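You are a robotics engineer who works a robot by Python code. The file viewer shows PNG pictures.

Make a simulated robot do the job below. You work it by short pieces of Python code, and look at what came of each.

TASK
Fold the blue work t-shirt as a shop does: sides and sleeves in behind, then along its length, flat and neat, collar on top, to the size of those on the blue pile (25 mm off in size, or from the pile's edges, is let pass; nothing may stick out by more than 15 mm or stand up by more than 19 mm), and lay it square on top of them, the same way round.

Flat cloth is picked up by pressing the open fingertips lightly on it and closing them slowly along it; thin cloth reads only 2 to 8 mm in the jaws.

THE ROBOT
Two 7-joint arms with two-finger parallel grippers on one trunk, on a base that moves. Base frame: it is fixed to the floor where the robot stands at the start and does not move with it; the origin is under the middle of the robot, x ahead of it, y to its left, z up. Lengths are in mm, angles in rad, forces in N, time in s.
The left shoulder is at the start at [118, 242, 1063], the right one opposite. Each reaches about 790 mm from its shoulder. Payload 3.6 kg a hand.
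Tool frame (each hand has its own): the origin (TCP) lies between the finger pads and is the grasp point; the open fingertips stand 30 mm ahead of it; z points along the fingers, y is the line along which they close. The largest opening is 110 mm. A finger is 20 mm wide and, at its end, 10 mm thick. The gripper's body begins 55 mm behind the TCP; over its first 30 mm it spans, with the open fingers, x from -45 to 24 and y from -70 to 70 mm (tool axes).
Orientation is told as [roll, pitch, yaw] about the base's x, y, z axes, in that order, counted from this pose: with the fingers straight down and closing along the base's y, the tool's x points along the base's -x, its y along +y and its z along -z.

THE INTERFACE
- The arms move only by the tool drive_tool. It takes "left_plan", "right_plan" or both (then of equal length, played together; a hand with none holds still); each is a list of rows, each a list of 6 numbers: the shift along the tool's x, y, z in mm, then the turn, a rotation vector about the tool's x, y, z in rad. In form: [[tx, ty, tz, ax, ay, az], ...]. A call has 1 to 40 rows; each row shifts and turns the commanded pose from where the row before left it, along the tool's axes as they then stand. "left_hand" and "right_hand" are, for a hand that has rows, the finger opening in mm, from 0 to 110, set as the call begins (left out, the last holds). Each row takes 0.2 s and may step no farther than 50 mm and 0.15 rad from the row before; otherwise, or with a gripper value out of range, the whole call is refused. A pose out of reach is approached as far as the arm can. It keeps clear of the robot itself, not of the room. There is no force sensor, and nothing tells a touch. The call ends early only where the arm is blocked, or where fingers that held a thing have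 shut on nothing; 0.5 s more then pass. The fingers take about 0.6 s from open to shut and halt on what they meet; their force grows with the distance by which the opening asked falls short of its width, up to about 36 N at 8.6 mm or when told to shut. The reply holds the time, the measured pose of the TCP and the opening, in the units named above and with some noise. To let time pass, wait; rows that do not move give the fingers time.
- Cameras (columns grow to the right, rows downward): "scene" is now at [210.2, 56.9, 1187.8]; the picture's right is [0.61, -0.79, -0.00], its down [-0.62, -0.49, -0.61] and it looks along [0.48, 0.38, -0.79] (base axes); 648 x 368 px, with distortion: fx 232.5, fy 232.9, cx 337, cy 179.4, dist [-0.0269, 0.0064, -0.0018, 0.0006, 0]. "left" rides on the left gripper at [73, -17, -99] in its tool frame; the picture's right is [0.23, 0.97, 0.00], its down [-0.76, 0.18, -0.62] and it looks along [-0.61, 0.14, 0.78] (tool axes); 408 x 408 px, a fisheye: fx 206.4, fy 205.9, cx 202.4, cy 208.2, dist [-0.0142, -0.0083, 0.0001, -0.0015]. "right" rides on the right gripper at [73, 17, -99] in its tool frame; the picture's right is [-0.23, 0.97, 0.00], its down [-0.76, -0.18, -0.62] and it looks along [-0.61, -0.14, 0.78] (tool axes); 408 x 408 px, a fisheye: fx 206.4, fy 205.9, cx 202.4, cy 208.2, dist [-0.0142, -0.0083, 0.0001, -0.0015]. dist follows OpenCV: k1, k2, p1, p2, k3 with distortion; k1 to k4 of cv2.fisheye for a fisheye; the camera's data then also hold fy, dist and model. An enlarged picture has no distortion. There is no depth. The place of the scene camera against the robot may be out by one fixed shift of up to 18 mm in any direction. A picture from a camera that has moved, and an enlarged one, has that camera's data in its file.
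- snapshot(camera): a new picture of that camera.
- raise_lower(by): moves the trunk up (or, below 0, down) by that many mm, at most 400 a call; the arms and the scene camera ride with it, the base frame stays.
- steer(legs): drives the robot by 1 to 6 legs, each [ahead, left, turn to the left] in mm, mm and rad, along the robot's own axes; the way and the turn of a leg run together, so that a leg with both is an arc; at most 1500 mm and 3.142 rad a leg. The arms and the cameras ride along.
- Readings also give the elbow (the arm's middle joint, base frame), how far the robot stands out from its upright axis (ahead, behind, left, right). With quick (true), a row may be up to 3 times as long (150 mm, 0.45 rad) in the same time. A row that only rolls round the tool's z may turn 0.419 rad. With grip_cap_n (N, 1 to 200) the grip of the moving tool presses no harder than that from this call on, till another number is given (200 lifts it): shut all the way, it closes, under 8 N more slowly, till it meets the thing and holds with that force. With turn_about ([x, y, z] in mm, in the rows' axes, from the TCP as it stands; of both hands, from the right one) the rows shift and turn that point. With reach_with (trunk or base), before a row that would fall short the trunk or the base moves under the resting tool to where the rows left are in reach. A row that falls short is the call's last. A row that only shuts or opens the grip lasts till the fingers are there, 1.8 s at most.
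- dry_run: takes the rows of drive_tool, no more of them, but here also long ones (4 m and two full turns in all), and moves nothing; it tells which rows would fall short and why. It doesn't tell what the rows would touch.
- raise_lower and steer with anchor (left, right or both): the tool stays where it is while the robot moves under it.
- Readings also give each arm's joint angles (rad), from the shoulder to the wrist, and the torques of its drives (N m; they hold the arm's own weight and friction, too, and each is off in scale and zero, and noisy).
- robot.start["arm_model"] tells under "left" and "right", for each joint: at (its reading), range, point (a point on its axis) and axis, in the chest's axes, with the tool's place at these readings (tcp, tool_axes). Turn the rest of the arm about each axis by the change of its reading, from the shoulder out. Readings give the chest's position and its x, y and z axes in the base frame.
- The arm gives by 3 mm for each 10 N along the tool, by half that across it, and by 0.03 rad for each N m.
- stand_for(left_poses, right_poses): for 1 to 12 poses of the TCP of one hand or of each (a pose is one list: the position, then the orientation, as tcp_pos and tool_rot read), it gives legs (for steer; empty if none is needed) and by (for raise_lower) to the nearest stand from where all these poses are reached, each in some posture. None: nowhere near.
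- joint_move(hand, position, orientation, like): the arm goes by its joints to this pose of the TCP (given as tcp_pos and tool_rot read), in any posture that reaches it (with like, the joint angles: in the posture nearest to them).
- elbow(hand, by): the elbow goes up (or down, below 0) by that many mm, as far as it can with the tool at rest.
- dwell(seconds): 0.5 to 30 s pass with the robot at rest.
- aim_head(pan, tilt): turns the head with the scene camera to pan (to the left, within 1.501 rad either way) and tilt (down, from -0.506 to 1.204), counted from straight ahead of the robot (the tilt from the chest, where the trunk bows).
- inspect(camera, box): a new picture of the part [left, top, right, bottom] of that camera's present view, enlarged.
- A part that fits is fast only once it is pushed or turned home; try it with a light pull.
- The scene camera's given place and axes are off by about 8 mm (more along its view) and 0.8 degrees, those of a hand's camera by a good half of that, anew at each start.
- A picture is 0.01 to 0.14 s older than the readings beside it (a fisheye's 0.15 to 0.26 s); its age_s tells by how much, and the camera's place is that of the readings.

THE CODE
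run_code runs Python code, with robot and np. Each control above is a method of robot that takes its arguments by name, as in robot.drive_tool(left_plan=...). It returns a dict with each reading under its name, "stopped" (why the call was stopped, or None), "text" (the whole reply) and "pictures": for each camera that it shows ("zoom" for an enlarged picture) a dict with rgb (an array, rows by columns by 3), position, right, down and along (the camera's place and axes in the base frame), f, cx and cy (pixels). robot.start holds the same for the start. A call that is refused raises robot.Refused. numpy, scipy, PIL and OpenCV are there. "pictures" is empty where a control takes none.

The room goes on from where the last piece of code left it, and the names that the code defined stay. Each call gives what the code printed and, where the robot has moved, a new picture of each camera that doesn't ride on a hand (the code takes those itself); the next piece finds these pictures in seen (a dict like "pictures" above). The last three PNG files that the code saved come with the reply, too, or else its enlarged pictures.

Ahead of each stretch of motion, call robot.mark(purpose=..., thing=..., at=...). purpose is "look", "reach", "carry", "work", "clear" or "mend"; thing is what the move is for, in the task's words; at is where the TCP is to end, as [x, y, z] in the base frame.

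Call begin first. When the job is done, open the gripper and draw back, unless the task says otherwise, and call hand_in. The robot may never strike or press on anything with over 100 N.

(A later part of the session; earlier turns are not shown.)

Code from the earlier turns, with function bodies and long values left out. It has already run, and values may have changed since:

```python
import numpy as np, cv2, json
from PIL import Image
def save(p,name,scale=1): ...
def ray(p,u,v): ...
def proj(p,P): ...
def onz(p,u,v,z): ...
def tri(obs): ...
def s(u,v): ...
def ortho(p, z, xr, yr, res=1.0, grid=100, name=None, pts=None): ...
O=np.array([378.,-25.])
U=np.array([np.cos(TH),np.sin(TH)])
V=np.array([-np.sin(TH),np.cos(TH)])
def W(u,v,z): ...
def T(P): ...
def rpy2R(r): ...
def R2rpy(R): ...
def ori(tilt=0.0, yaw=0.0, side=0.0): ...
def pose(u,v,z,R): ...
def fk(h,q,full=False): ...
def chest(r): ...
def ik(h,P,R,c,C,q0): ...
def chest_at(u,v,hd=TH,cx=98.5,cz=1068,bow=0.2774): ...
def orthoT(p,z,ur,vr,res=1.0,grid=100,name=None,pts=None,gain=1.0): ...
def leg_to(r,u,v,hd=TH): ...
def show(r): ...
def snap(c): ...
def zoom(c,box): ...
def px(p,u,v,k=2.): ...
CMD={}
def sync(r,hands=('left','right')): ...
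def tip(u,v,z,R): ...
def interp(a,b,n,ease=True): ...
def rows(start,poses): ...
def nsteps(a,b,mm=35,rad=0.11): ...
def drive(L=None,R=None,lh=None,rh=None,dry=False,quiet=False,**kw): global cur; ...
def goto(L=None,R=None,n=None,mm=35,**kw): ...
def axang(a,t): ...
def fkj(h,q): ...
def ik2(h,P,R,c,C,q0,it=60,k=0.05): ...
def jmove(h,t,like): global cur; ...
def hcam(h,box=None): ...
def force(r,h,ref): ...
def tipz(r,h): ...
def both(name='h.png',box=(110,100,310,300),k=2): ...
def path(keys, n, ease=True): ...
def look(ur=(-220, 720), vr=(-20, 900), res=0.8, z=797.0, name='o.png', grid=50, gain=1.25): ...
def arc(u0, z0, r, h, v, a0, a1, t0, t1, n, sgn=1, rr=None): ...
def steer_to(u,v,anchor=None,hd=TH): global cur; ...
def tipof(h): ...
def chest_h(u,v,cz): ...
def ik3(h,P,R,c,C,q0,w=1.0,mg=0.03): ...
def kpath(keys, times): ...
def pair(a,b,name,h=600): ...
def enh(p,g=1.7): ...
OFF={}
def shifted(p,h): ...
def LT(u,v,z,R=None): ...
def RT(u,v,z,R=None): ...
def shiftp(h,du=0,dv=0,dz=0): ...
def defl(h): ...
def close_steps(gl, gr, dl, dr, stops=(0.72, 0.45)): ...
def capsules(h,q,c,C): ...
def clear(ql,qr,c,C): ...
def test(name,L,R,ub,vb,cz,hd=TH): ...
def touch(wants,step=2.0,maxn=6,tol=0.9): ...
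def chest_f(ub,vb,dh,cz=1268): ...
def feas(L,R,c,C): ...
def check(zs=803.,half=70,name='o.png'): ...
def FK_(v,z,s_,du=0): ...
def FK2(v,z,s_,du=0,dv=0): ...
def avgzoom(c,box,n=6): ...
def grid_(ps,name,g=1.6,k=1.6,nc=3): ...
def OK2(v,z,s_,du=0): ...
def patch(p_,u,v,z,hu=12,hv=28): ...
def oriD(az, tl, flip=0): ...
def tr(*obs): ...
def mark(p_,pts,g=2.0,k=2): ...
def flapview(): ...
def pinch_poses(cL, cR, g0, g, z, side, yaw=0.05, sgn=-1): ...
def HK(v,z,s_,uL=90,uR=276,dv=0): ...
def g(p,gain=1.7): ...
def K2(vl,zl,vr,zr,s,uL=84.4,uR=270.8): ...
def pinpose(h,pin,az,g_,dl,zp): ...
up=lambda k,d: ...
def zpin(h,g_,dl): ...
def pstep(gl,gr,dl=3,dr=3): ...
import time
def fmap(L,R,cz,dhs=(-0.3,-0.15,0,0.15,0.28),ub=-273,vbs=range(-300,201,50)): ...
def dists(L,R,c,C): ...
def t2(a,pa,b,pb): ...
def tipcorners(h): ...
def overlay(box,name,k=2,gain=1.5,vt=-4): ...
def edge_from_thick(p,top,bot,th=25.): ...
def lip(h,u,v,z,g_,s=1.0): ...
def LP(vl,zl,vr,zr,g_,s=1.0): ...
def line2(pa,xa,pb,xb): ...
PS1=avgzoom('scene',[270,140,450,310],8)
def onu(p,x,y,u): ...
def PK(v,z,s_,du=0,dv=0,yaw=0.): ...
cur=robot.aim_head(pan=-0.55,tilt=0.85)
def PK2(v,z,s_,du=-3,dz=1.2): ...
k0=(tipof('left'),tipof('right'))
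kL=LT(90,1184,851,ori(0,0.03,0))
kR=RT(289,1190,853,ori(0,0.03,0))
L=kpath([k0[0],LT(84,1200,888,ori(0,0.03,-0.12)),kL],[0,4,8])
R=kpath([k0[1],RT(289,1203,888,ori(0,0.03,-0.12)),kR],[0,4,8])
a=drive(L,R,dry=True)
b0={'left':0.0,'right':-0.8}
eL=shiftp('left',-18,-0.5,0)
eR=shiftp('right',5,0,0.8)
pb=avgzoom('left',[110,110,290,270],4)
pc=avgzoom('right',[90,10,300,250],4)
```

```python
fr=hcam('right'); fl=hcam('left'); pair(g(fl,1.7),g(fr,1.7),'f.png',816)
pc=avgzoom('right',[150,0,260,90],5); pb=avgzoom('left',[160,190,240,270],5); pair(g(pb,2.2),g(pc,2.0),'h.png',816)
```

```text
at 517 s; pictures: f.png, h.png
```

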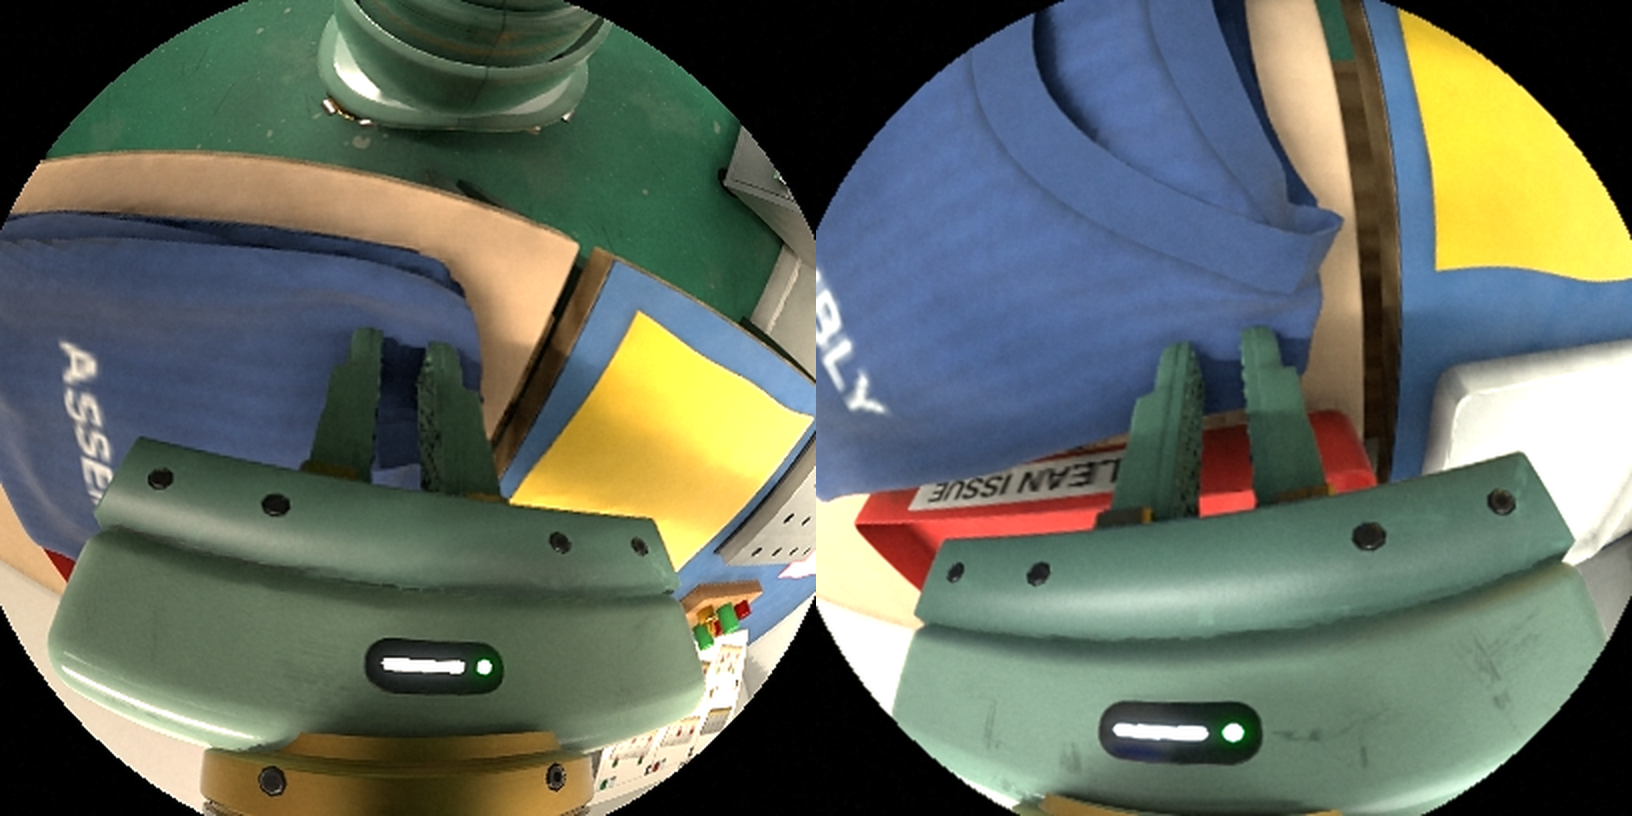

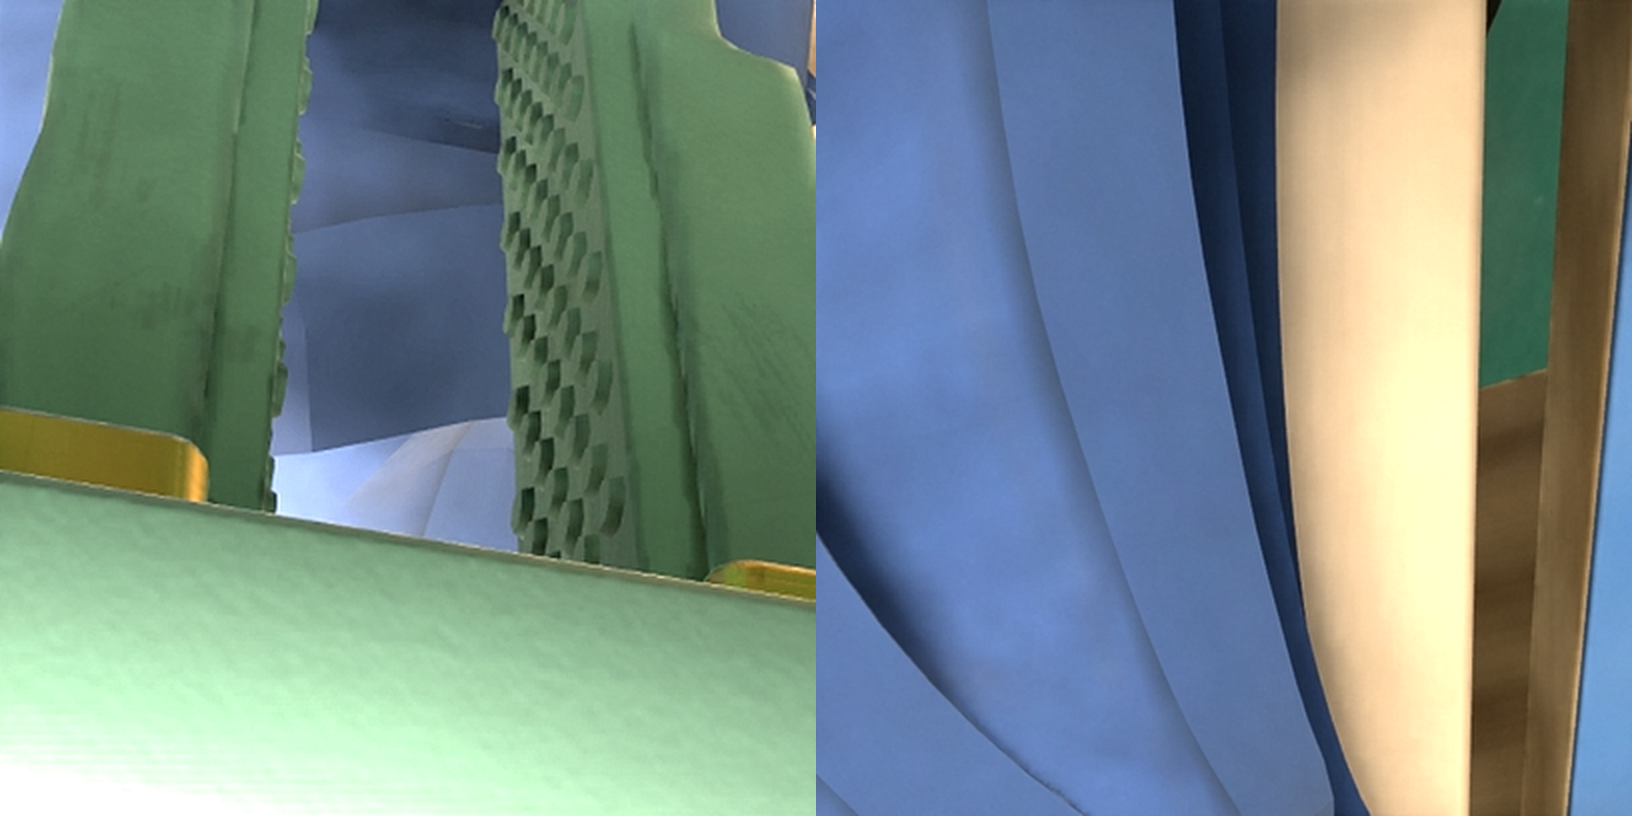

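```python
drive(interp(CMD['left'],shiftp('left',-6,0,0),2),[CMD['right']]*2,quiet=True)
k0=(tipof('left'),tipof('right'))
kL=LT(55,1250,935,ori(0,0.03,-0.4)); kR=RT(285,1250,935,ori(0,0.03,-0.4))
L=kpath([k0[0],up(k0[0],16),kL],[0,2,9]); R=kpath([k0[1],up(k0[1],16),kR],[0,2,9])
a=drive(L,R,dry=True)
if 'every row is in reach' in a['text']:
    robot.mark(purpose='clear',thing='folded blue work t-shirt on the blue pile',at=[float(x) for x in L[-1][0]])
    drive(L[:2],R[:2],quiet=True); drive(L[2:],R[2:],lh=60,rh=60)
    Z=look(ur=(-20,400),vr=(820,1300),res=0.5,z=842.,name='o.png',grid=50)
    S4=avgzoom('scene',[262,150,460,300],8); im=Image.fromarray(g(S4,1.5)); im.resize((im.width*2,im.height*2),Image.LANCZOS).save('s.png')
    L4=avgzoom('left',[60,80,250,270],6); R4=avgzoom('right',[70,20,260,210],6); pair(g(L4,1.7),g(R4,1.6),'h.png',816)
```

```text
every row is in reach
t 522.1 stop None base [-276.9 1172. ] 0.283 chest [-220.1 1187.9 1174.7] bow 0.16
  left tcp [  43.6 1266.8  965. ] tip [  43.5 1255.2  937.3] rot [-0.396  0.012  0.022] gap 60.3 q [ 1.98  0.43 -1.93  2.2   1.95 -0.99  1.69] tq [8.86, 0.29, 8.11, -0.59, 0.01, 0.37, 0.0]
  right tcp [ 261.9 1257.8  959.7] tip [ 261.8 1246.2  932. ] rot [-0.396  0.014  0.028] gap 59.5 q [ 1.79  0.04 -1.81  1.09  2.42 -2.22  2.07] tq [19.41, 1.12, 4.56, -0.53, -0.21, -0.12, 0.08]
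at 522 s; pictures: scene, o.png, s.png, h.png
```

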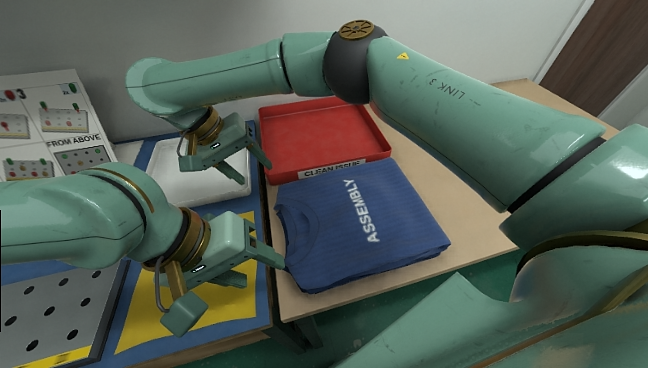

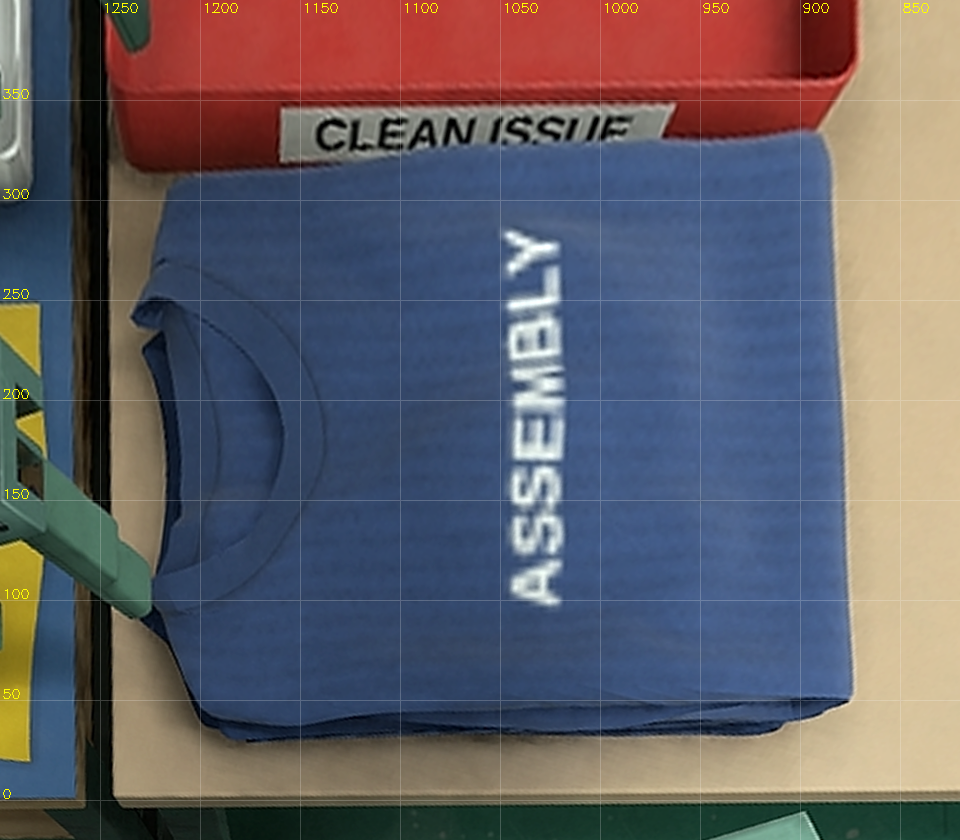

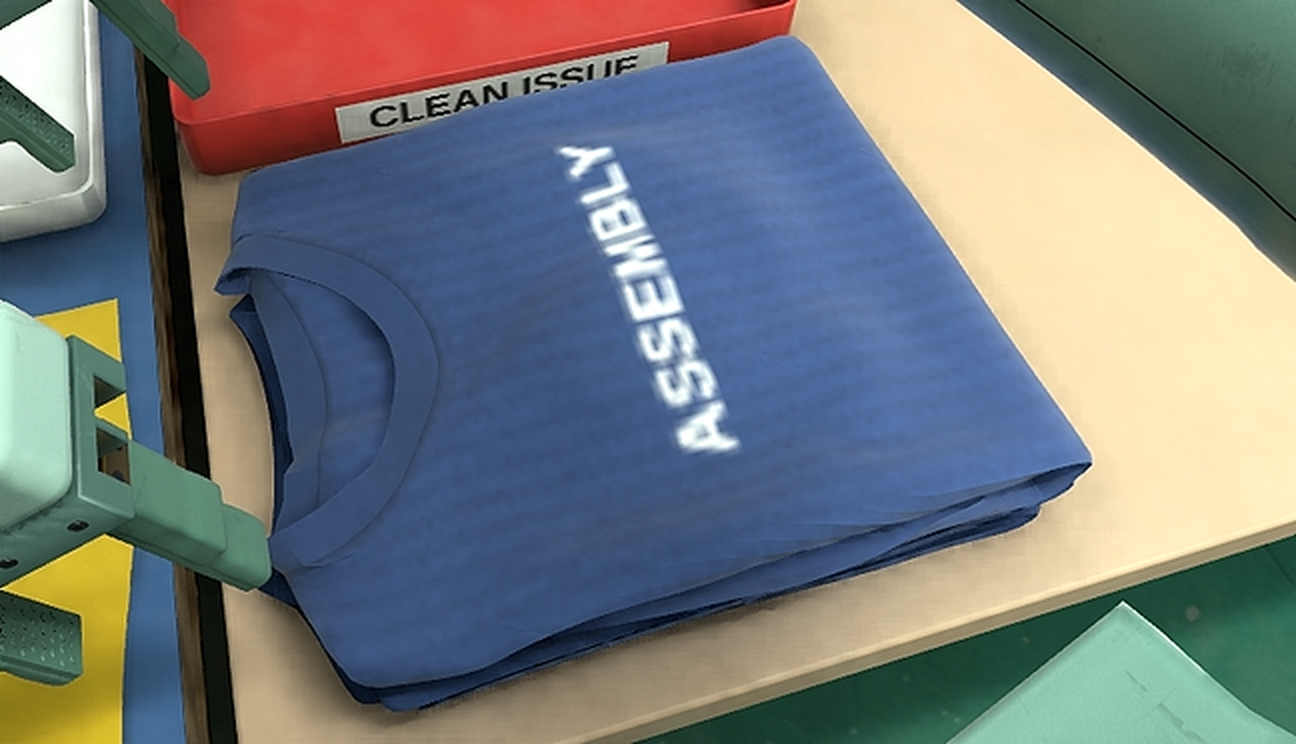

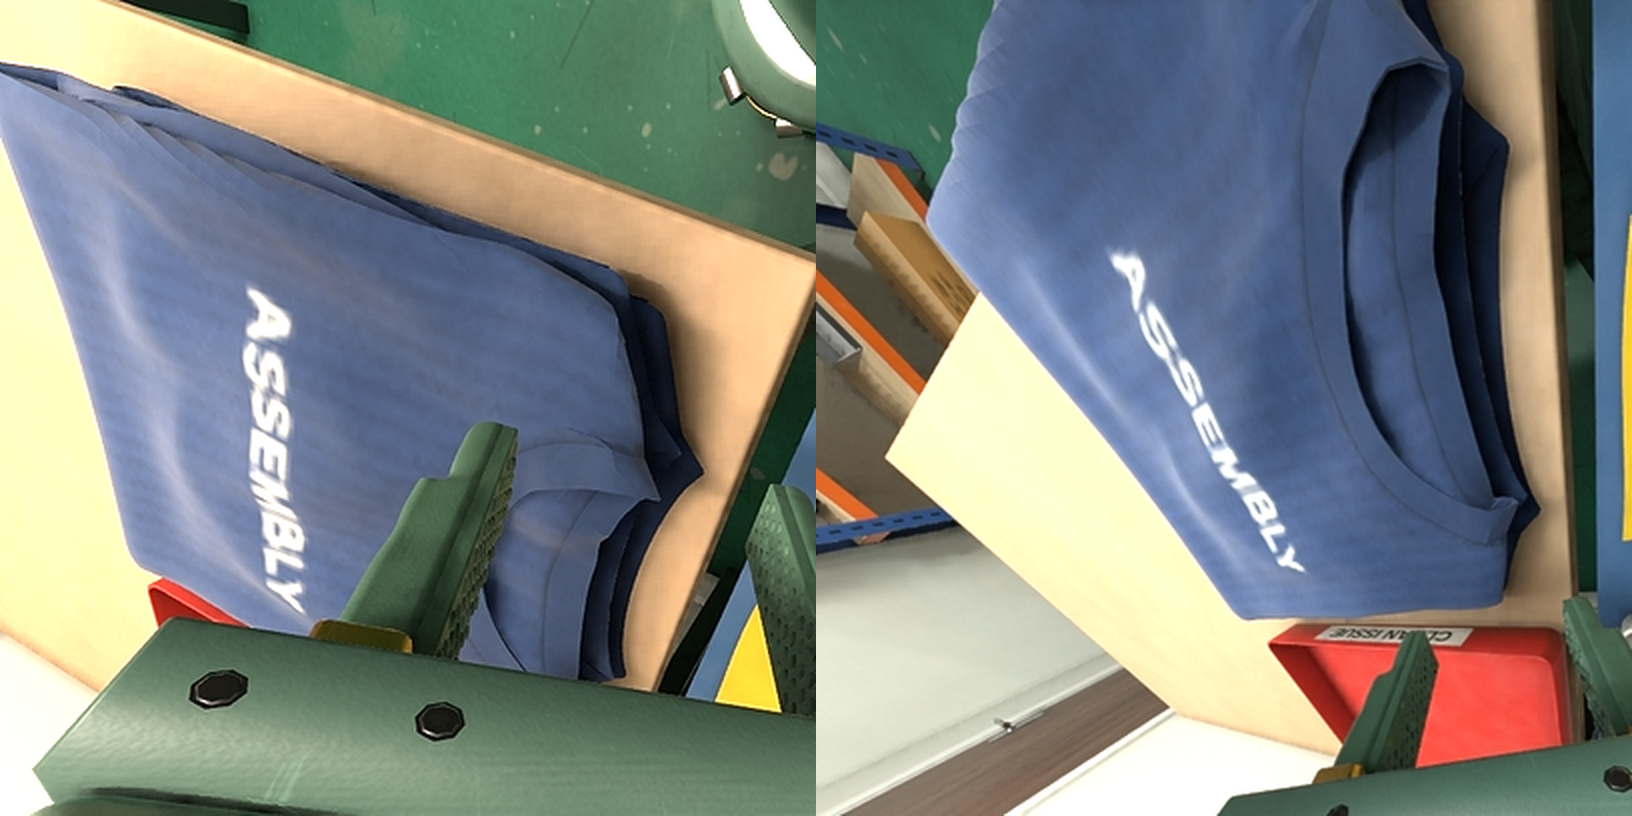

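```python
L5=avgzoom('left',[40,70,150,180],6); L6=avgzoom('left',[70,150,180,260],6); pair(g(L5,1.7),g(L6,1.7),'h.png',816)
R5=avgzoom('right',[110,130,260,230],6); R6=avgzoom('right',[60,40,180,160],6); pair(g(R5,1.6),g(R6,1.6),'f.png',816)
S5=avgzoom('scene',[385,225,460,275],8); im=Image.fromarray(g(S5,1.7)); im.resize((im.width*2,im.height*2),Image.LANCZOS).save('s.png')
print(T(L5['position']),T(R5['position']))
```

```text
[ -31.9 1289.5 1066.1] [ 191.  1306.2 1038.7]
at 522 s; pictures: h.png, f.png, s.png
```

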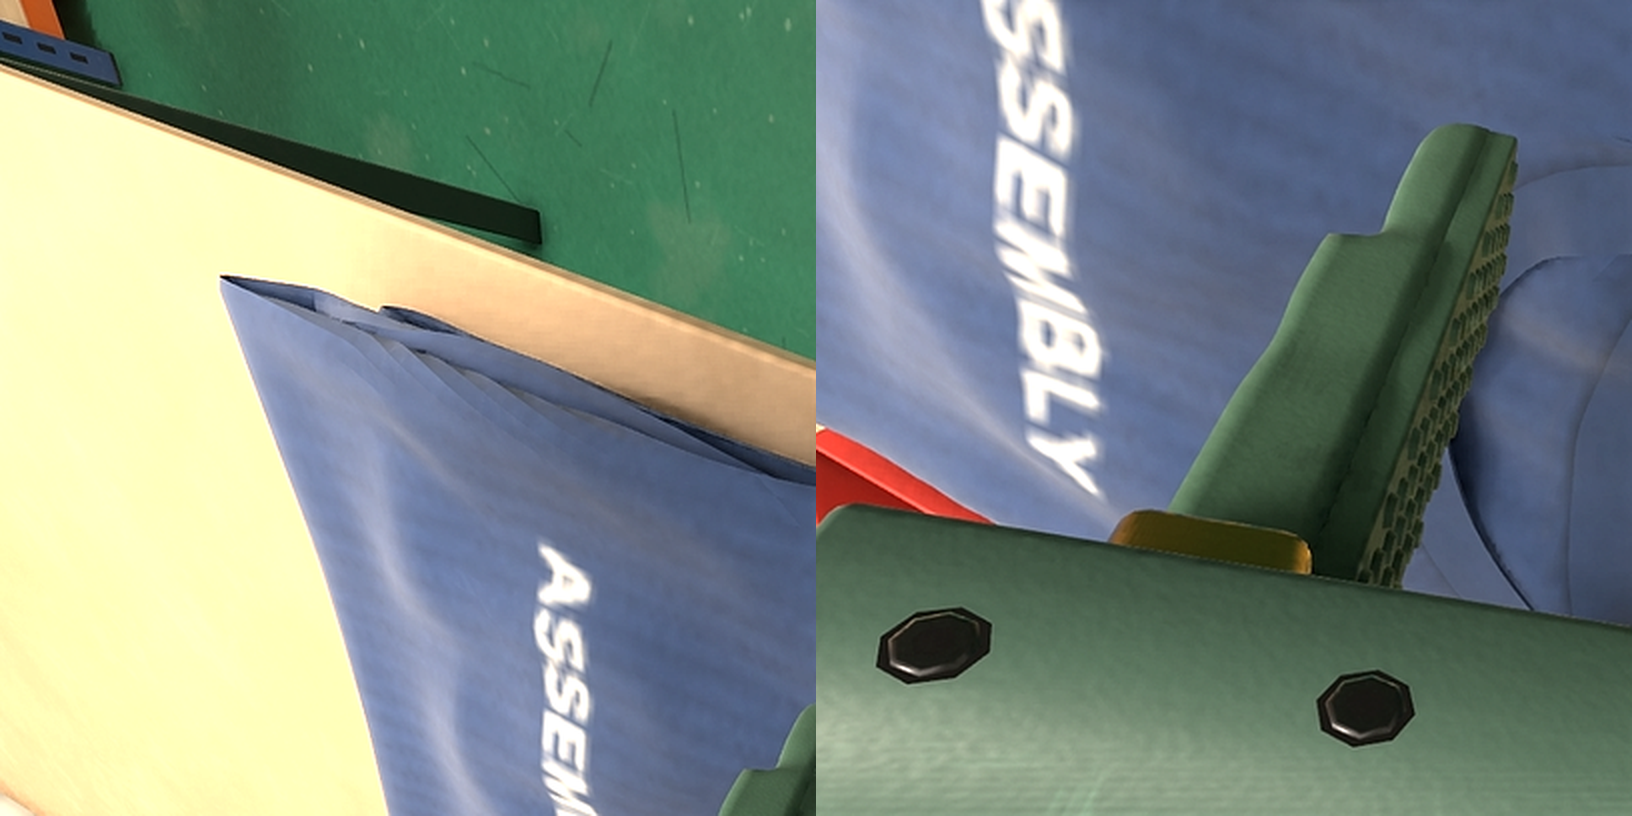

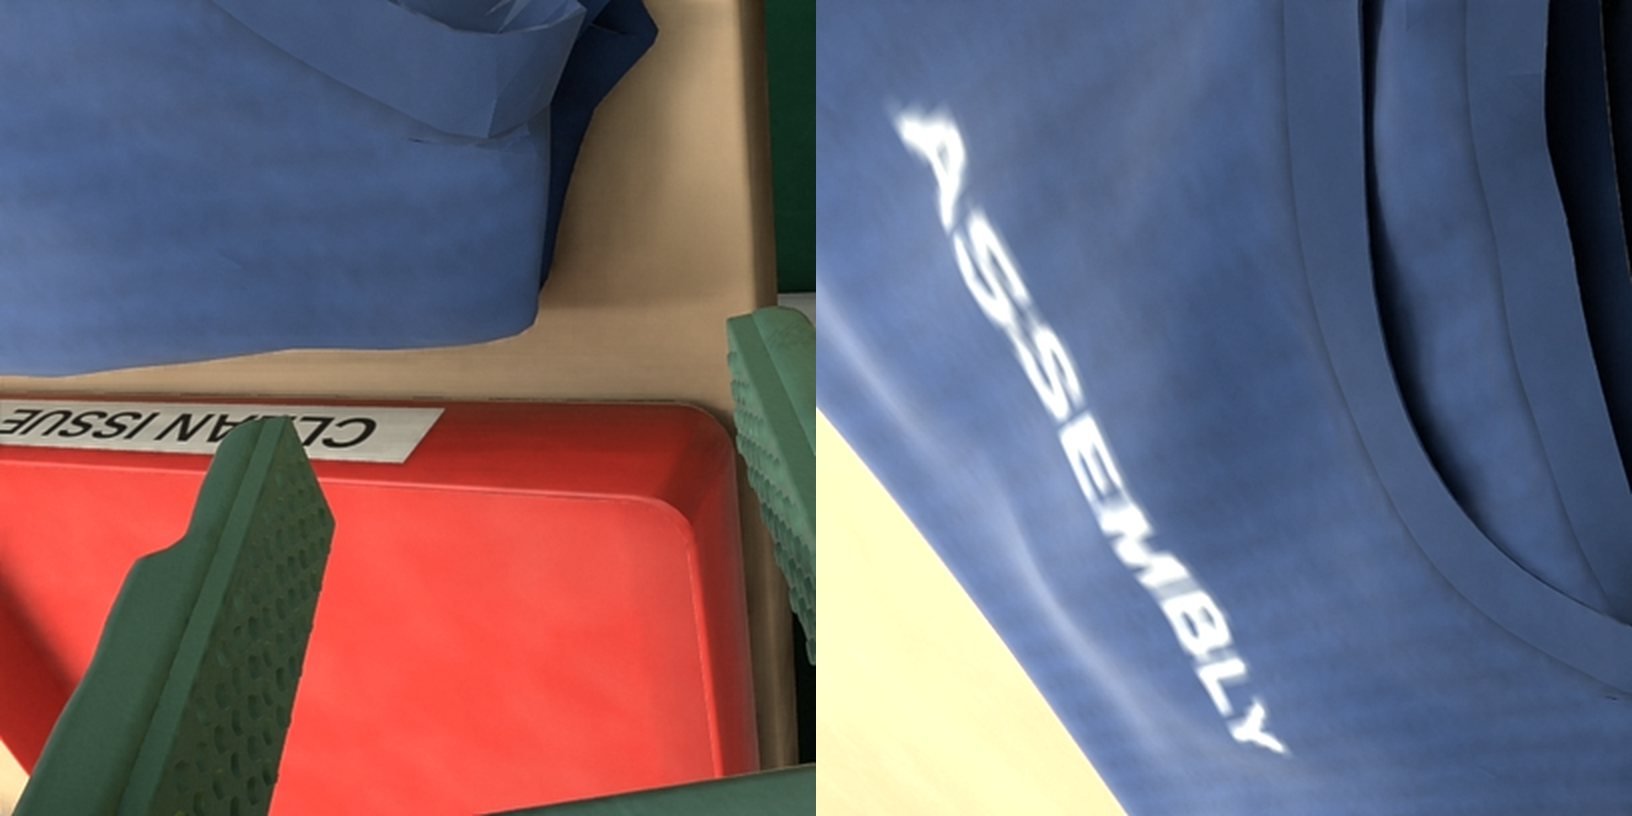

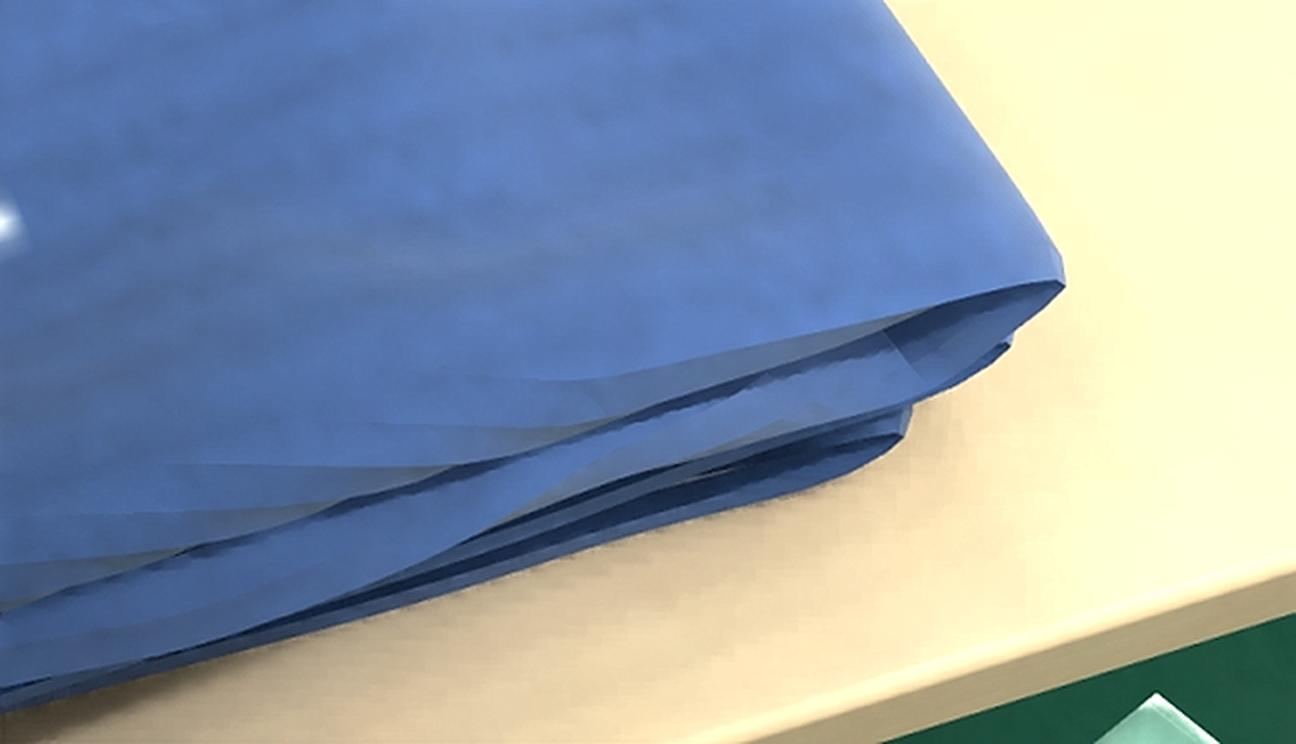

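```python
sh=lambda p,h:shifted(p,h)
l4,l5,l6,r4,r5,r6=sh(L4,'left'),sh(L5,'left'),sh(L6,'left'),sh(R4,'right'),sh(R5,'right'),sh(R6,'right')
print('near fold corner',t2(S5,(1064,285),l5,(221,277)))
print('pile lower corner',t2(S5,(903,435),l5,(381,308)))
print('crease',t2(S5,(922,385),l5,(314,292)))
print('A foot',t2(S4,(738,449),l5,(542,547)),t2(S4,(738,449),r6,(78,108)))
print('Y arm',t2(S4,(558,148),l6,(288,497)),t2(S4,(558,148),r6,(473,755)))
print('pile near shoulder',t2(S4,(418,708),l4,(610,268)))
print('far fold corner',t2(S4,(803,40),l4,(133,560)),t2(S4,(803,40),r4,(420,612)))
print('red rim right',t2(S4,(793,3),l4,(149,586)),t2(S4,(793,3),r4,(453,645)))
print('far tip',t2(S4,(215,290),r4,(705,499)),'pile far tip',t2(S4,(229,317),r4,(724,516)))
print('label',t2(S4,(335,108),r5,(404,462)))
print('far shoulder',t2(S4,(245,178),r5,(535,322)))
# overlay of the bare pile's outline
a=orthoT(PS1,826.,(-20,400),(820,1300),0.5,grid=50,gain=1.3)
Image.fromarray(a).save('o.png')
```

```text
near fold corner (array([ 48., 876., 841.]), np.float64(1.3))
pile lower corner (array([ 50., 880., 786.]), np.float64(0.8))
crease (array([ 46., 892., 820.]), np.float64(1.4))
A foot (array([  97., 1020.,  840.]), np.float64(0.2)) (array([  94., 1022.,  851.]), np.float64(2.7))
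Y arm (array([ 273., 1051.,  855.]), np.float64(0.3)) (array([ 272., 1051.,  863.]), np.float64(4.6))
pile near shoulder (array([  40., 1178.,  805.]), np.float64(0.0))
far fold corner (array([322., 889., 848.]), np.float64(0.4)) (array([313., 896., 862.]), np.float64(3.4))
red rim right (array([366., 873., 834.]), np.float64(0.4)) (array([367., 875., 843.]), np.float64(7.0))
far tip (array([ 250., 1234.,  831.]), np.float64(1.7)) pile far tip (array([ 269., 1233.,  784.]), np.float64(5.5))
label (array([ 360., 1158.,  832.]), np.float64(3.8))
far shoulder (array([ 313., 1212.,  839.]), np.float64(2.6))
at 522 s; pictures: o.png
```

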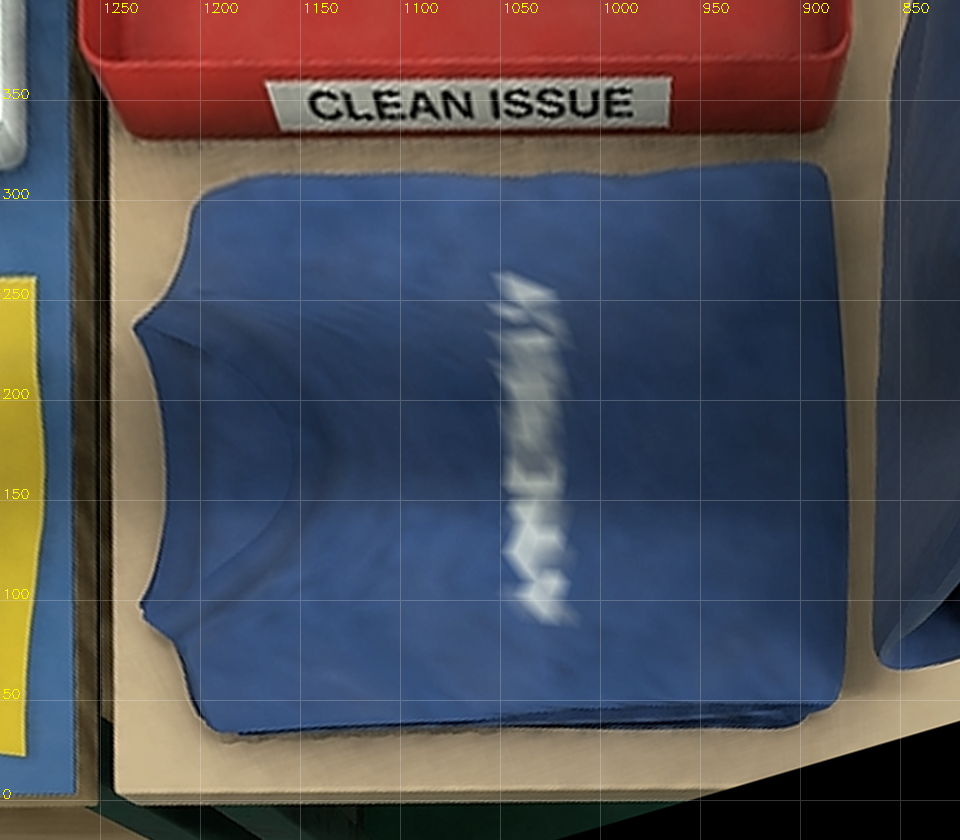

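```python
k0=tipof('right'); Rq=ori(0,0.03,0)
kA=RT(205,1110,1010,Rq); kB=RT(205,960,1010,Rq)
RA=kpath([k0,kA],[0,7]); RB=kpath([kA,kB],[0,6])
a=drive(None,RA+RB,dry=True)
def tiles(h,n=5):
    return [avgzoom(h,b_,n) for b_ in([70,20,210,160],[195,20,335,160],[70,125,210,265],[195,125,335,265])]
if 'every row is in reach' in a['text']:
    robot.mark(purpose='clear',thing='folded blue work t-shirt on the blue pile',at=[float(x) for x in RB[-1][0]])
    drive(None,RA); FA=hcam('right'); Image.fromarray(g(FA,1.5)).resize((816,816),Image.LANCZOS).save('h.png')
    orthoT(shifted(FA,'right'),852.,(-20,400),(820,1300),0.5,grid=50,gain=1.5,name='o.png')
```

```text
every row is in reach
t 524.0 stop None base [-276.9 1172. ] 0.283 chest [-220.4 1187.8 1175.1] bow 0.159
  left tcp [  43.4 1266.6  964.9] tip [  43.3 1255.   937.2] rot [-0.396  0.014  0.021] gap 60.3 q [ 1.98  0.43 -1.93  2.2   1.94 -0.99  1.69] tq [9.44, -0.63, 8.28, -0.89, 0.05, 0.3, 0.01]
  right tcp [ 182.3 1105.4 1037.3] tip [ 182.3 1105.5 1007.3] rot [0.003 0.    0.035] gap 59.5 q [ 1.9   0.84 -1.59  2.09  2.37 -1.96  2.14] tq [14.53, -1.33, 5.13, -0.89, 0.03, 0.03, 0.14]
at 524 s; pictures: scene, h.png, o.png
```

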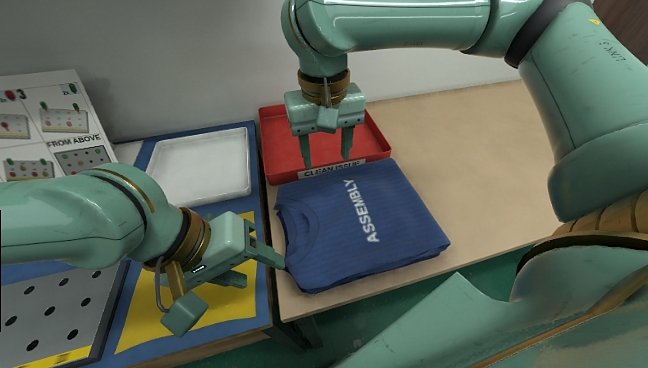

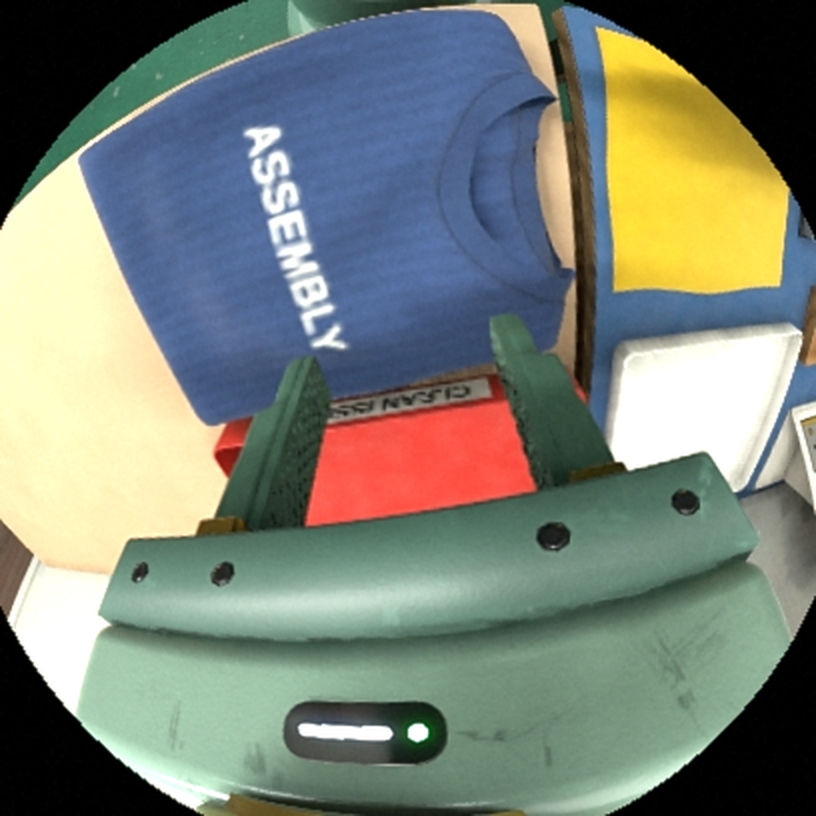

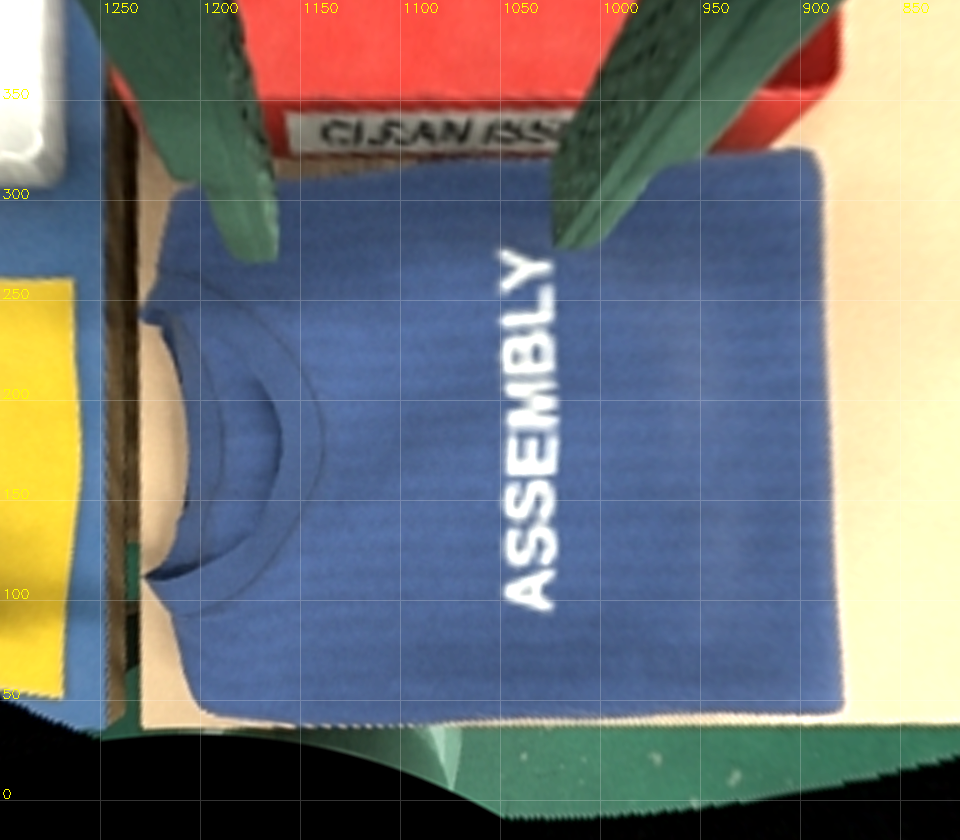

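```python
TA=[avgzoom('right',b_,6) for b_ in([30,30,150,150],[110,0,230,120],[190,0,310,120],[60,110,180,230],[130,100,250,220],[190,90,310,210])]
drive(None,RB); FB=hcam('right'); Image.fromarray(g(FB,1.5)).resize((816,816),Image.LANCZOS).save('h.png')
TB=[avgzoom('right',b_,6) for b_ in([110,10,230,130],[180,0,300,120],[245,20,365,140],[130,100,250,220],[190,90,310,210],[245,90,365,210])]
orthoT(shifted(FB,'right'),852.,(-20,400),(820,1300),0.5,grid=50,gain=1.5,name='o.png')
```

```text
t 525.8 stop None base [-276.9 1172. ] 0.283 chest [-220.2 1188.  1175.1] bow 0.159
  left tcp [  43.5 1266.9  964.9] tip [  43.4 1255.3  937.2] rot [-0.396  0.014  0.021] gap 60.3 q [ 1.98  0.43 -1.93  2.2   1.94 -0.99  1.69] tq [9.44, -0.65, 8.27, -0.88, 0.09, 0.35, -0.04]
  right tcp [ 183.3  954.8 1036.8] tip [ 183.4  954.9 1006.8] rot [ 0.002 -0.002  0.035] gap 59.5 q [ 1.91  1.34 -1.57  2.21  2.41 -2.08  1.83] tq [10.29, -1.76, 5.3, -0.16, -0.16, 0.14, 0.07]
at 526 s; pictures: scene, h.png, o.png
```

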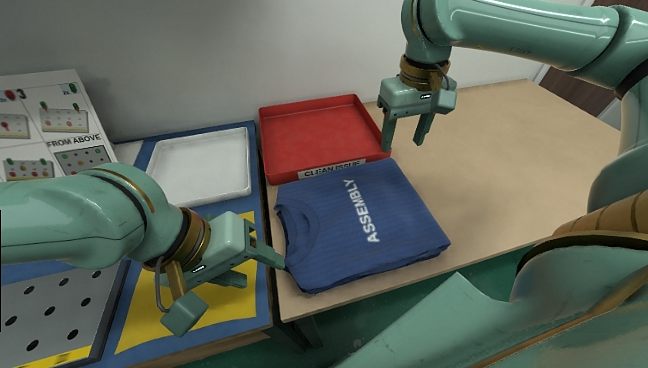

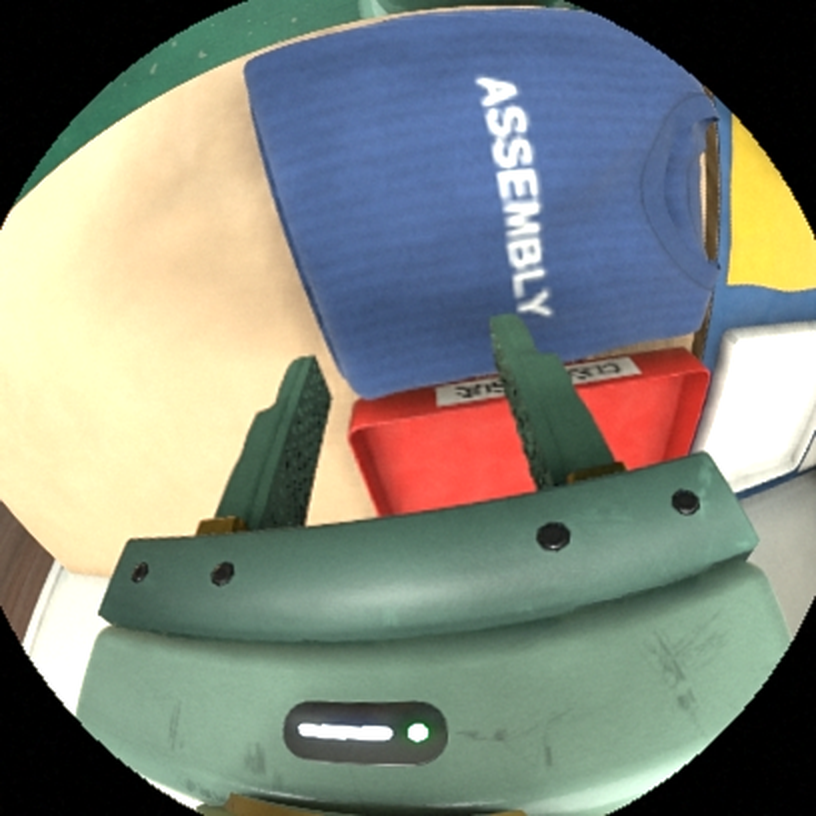

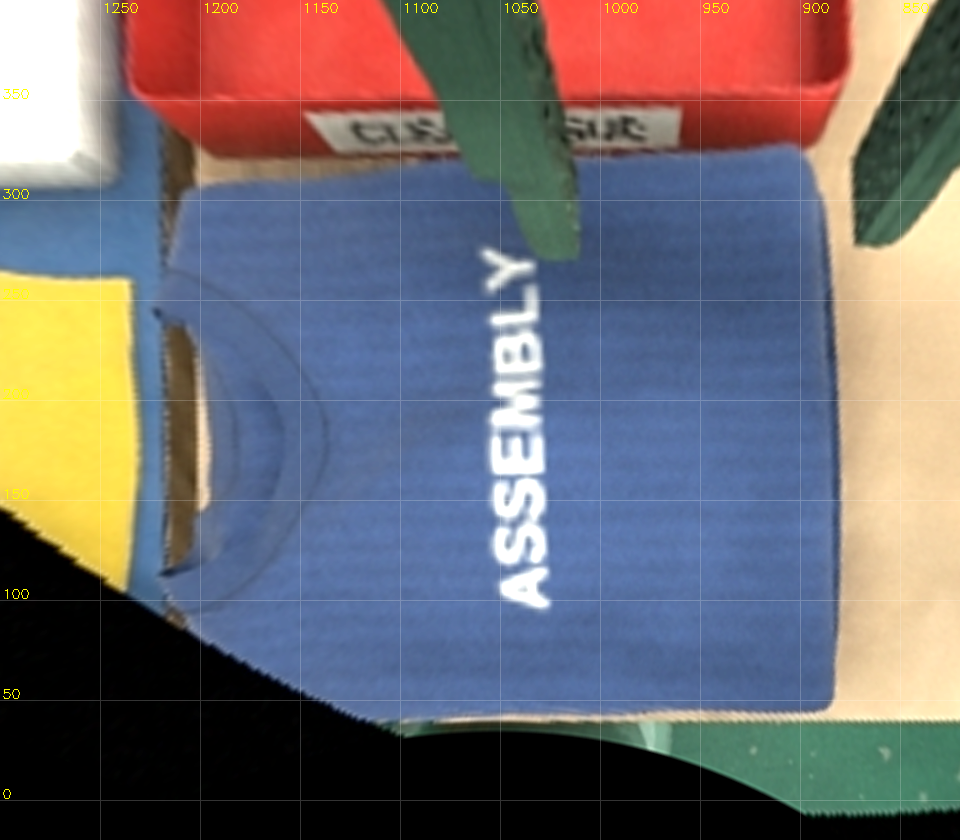

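```python
from scipy.ndimage import gaussian_filter as gf
us=np.arange(380,10,-1.0); vs=np.arange(1320,850,-1.0)
A_,B_=np.meshgrid(us,vs,indexing='ij')
def mosaic(tl,z,du=0.):
    P=np.stack([O[0]+(A_+du)*U[0]+B_*V[0],O[1]+(A_+du)*U[1]+B_*V[1],np.zeros_like(A_)+z],-1)
    num=np.zeros(A_.shape); den=np.zeros(A_.shape)
    for p in tl:
        uv=proj(p,P).astype(np.float32); H,Wd=p['rgb'].shape[:2]
        w=np.clip(np.minimum(np.minimum(uv[...,0],Wd-1-uv[...,0]),np.minimum(uv[...,1],H-1-uv[...,1]))-12,0,60)**2
        num+=w*cv2.remap(p['hp'],uv[...,0],uv[...,1],cv2.INTER_LINEAR); den+=w
    return num/np.maximum(den,1e-6),den>0
def prep(tl):
    o=[]
    for p in tl:
        q=shifted(p,'right'); l=np.log(p['rgb'].astype(np.float32).sum(2)+10); q['hp']=(gf(l,1.2)-gf(l,25)).astype(np.float32); o.append(q)
    return o
tA,tB=prep(TA),prep(TB)
def feat(m): 
    f=gf(m,1.0)-gf(m,(1.0,6.0)); return np.clip(f,-0.02,0.02)
zs=np.arange(790,891,2.0); t0=time.time()
FAz=[feat(mosaic(tA,z)[0]) for z in zs]; FBz=[feat(mosaic(tB,z)[0]) for z in zs]
def ncc(a,b,s=8): return gf(a*b,s)/np.sqrt(gf(a*a,s)*gf(b*b,s)+1e-14)
best=None
for sh_ in(-2,-1,0,1,2,3):
    C_=np.array([ncc(a,np.roll(b,sh_,0)) for a,b in zip(FAz,FBz)])
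    sc=C_.max(0)[90:320,110:420].mean(); print(sh_,round(sc,3))
    if best is None or sc>best[0]: best=(sc,sh_,C_)
C_=best[2]; k=C_.argmax(0); kk=np.clip(k,1,len(zs)-2); I,J=np.indices(k.shape)
c0,c1,c2=C_[kk-1,I,J],C_[kk,I,J],C_[kk+1,I,J]; Zm=zs[kk]+2*np.clip(0.5*(c0-c2)/(c0-2*c1+c2-1e-9),-1,1); Q=C_.max(0)
print(time.time()-t0)
vv=list(range(1220,879,-20)); print('    '+' '.join('%4d'%v for v in vv))
for u in range(350,39,-15):
    print('%3d '%u+' '.join(('%4d'%Zm[int(380-u),int(1320-v)] if Q[int(380-u),int(1320-v)]>0.45 else '   .') for v in vv))
im=cv2.applyColorMap(np.clip((Zm-825)/50*255,0,255).astype(np.uint8),cv2.COLORMAP_TURBO)[...,::-1].copy(); im[Q<0.45]=0
Image.fromarray(im).resize((940,740),Image.NEAREST).save('o.png')
print('yellow',np.median(Zm[130:250,20:60][Q[130:250,20:60]>0.45]) if (Q[130:250,20:60]>0.45).any() else None)
```

```text
-2 0.555
-1 0.621
0 0.671
1 0.681
2 0.65
3 0.589
14.873751401901245
    1220 1200 1180 1160 1140 1120 1100 1080 1060 1040 1020 1000  980  960  940  920  900  880
350  793    .  885  809  818    .    .    .    .    .    .    .    .    .    .    .    .    .
335  855    .  889  889    .    .    .    .    .    .    .    .    .    .    .    .    .    .
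320  856  863    .    .    .    .    .    .    .    .    .    .    .    .    .    .  852  852
305  859  866    .    .    .    .    .    .  807  799  819    .    .  881  863  861  854  853
290  860    .    .    .  884  829  860  861  862    .    .    .    .  861  862  862  849  847
275  856    .    .    .  889  858  861  862  866  865    .    .    .  861  861  863  848  845
260  851  852  854  853  853  857  861  863  866  865  866    .  864  861  861    .    .  844
245  850  854  855  855  854  856  858  862  863  864  865  867  865  861  859    .    .  842
230  848  794  854  855  855  855  854  856  860  862  864  867  866    .  858    .    .  842
215  814  790  797  853  853  852  853  856  859  861  864  867  867    .  857  890    .  842
200  885  866  796  850  850  849  852  856  863  864  866  867  868  863  859    .    .  842
185  884  868  797  849  849  849  854  862  866  866  866  865  866  862  859  856  879  888
170  887  790  799  849  849  850  861  864  865  865  864  861  861  859  858  856  881  804
155  883  867  805  850  885    .  862  862  862  862  861  860  861  860  858  857    .  843
140  882  864  808  850  853  858  861  861  861  861  861  861  864  863  860    .    .  844
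125  851  861  849  851  853  857  858  858  861  861  861  861  864    .  861    .    .  845
110    .  852  852  852  852  852  852  854  857  858  858  858  863  865  863    .  796  847
 95    .  852  853  853  852  852  852  853  854  855  856  858  864    .  864    .    .  849
 80    .    .  853  853  853  854  855  857  857  857  860  865  866  866  865    .    .  854
 65    .    .    .    .  855  861  863  863    .  869  869  870    .  871  871    .  858  858
 50    .    .    .    .    .    .    .  879    .    .    .    .    .    .    .    .  862  861
yellow 790.976971823273
at 526 s; pictures: o.png
```

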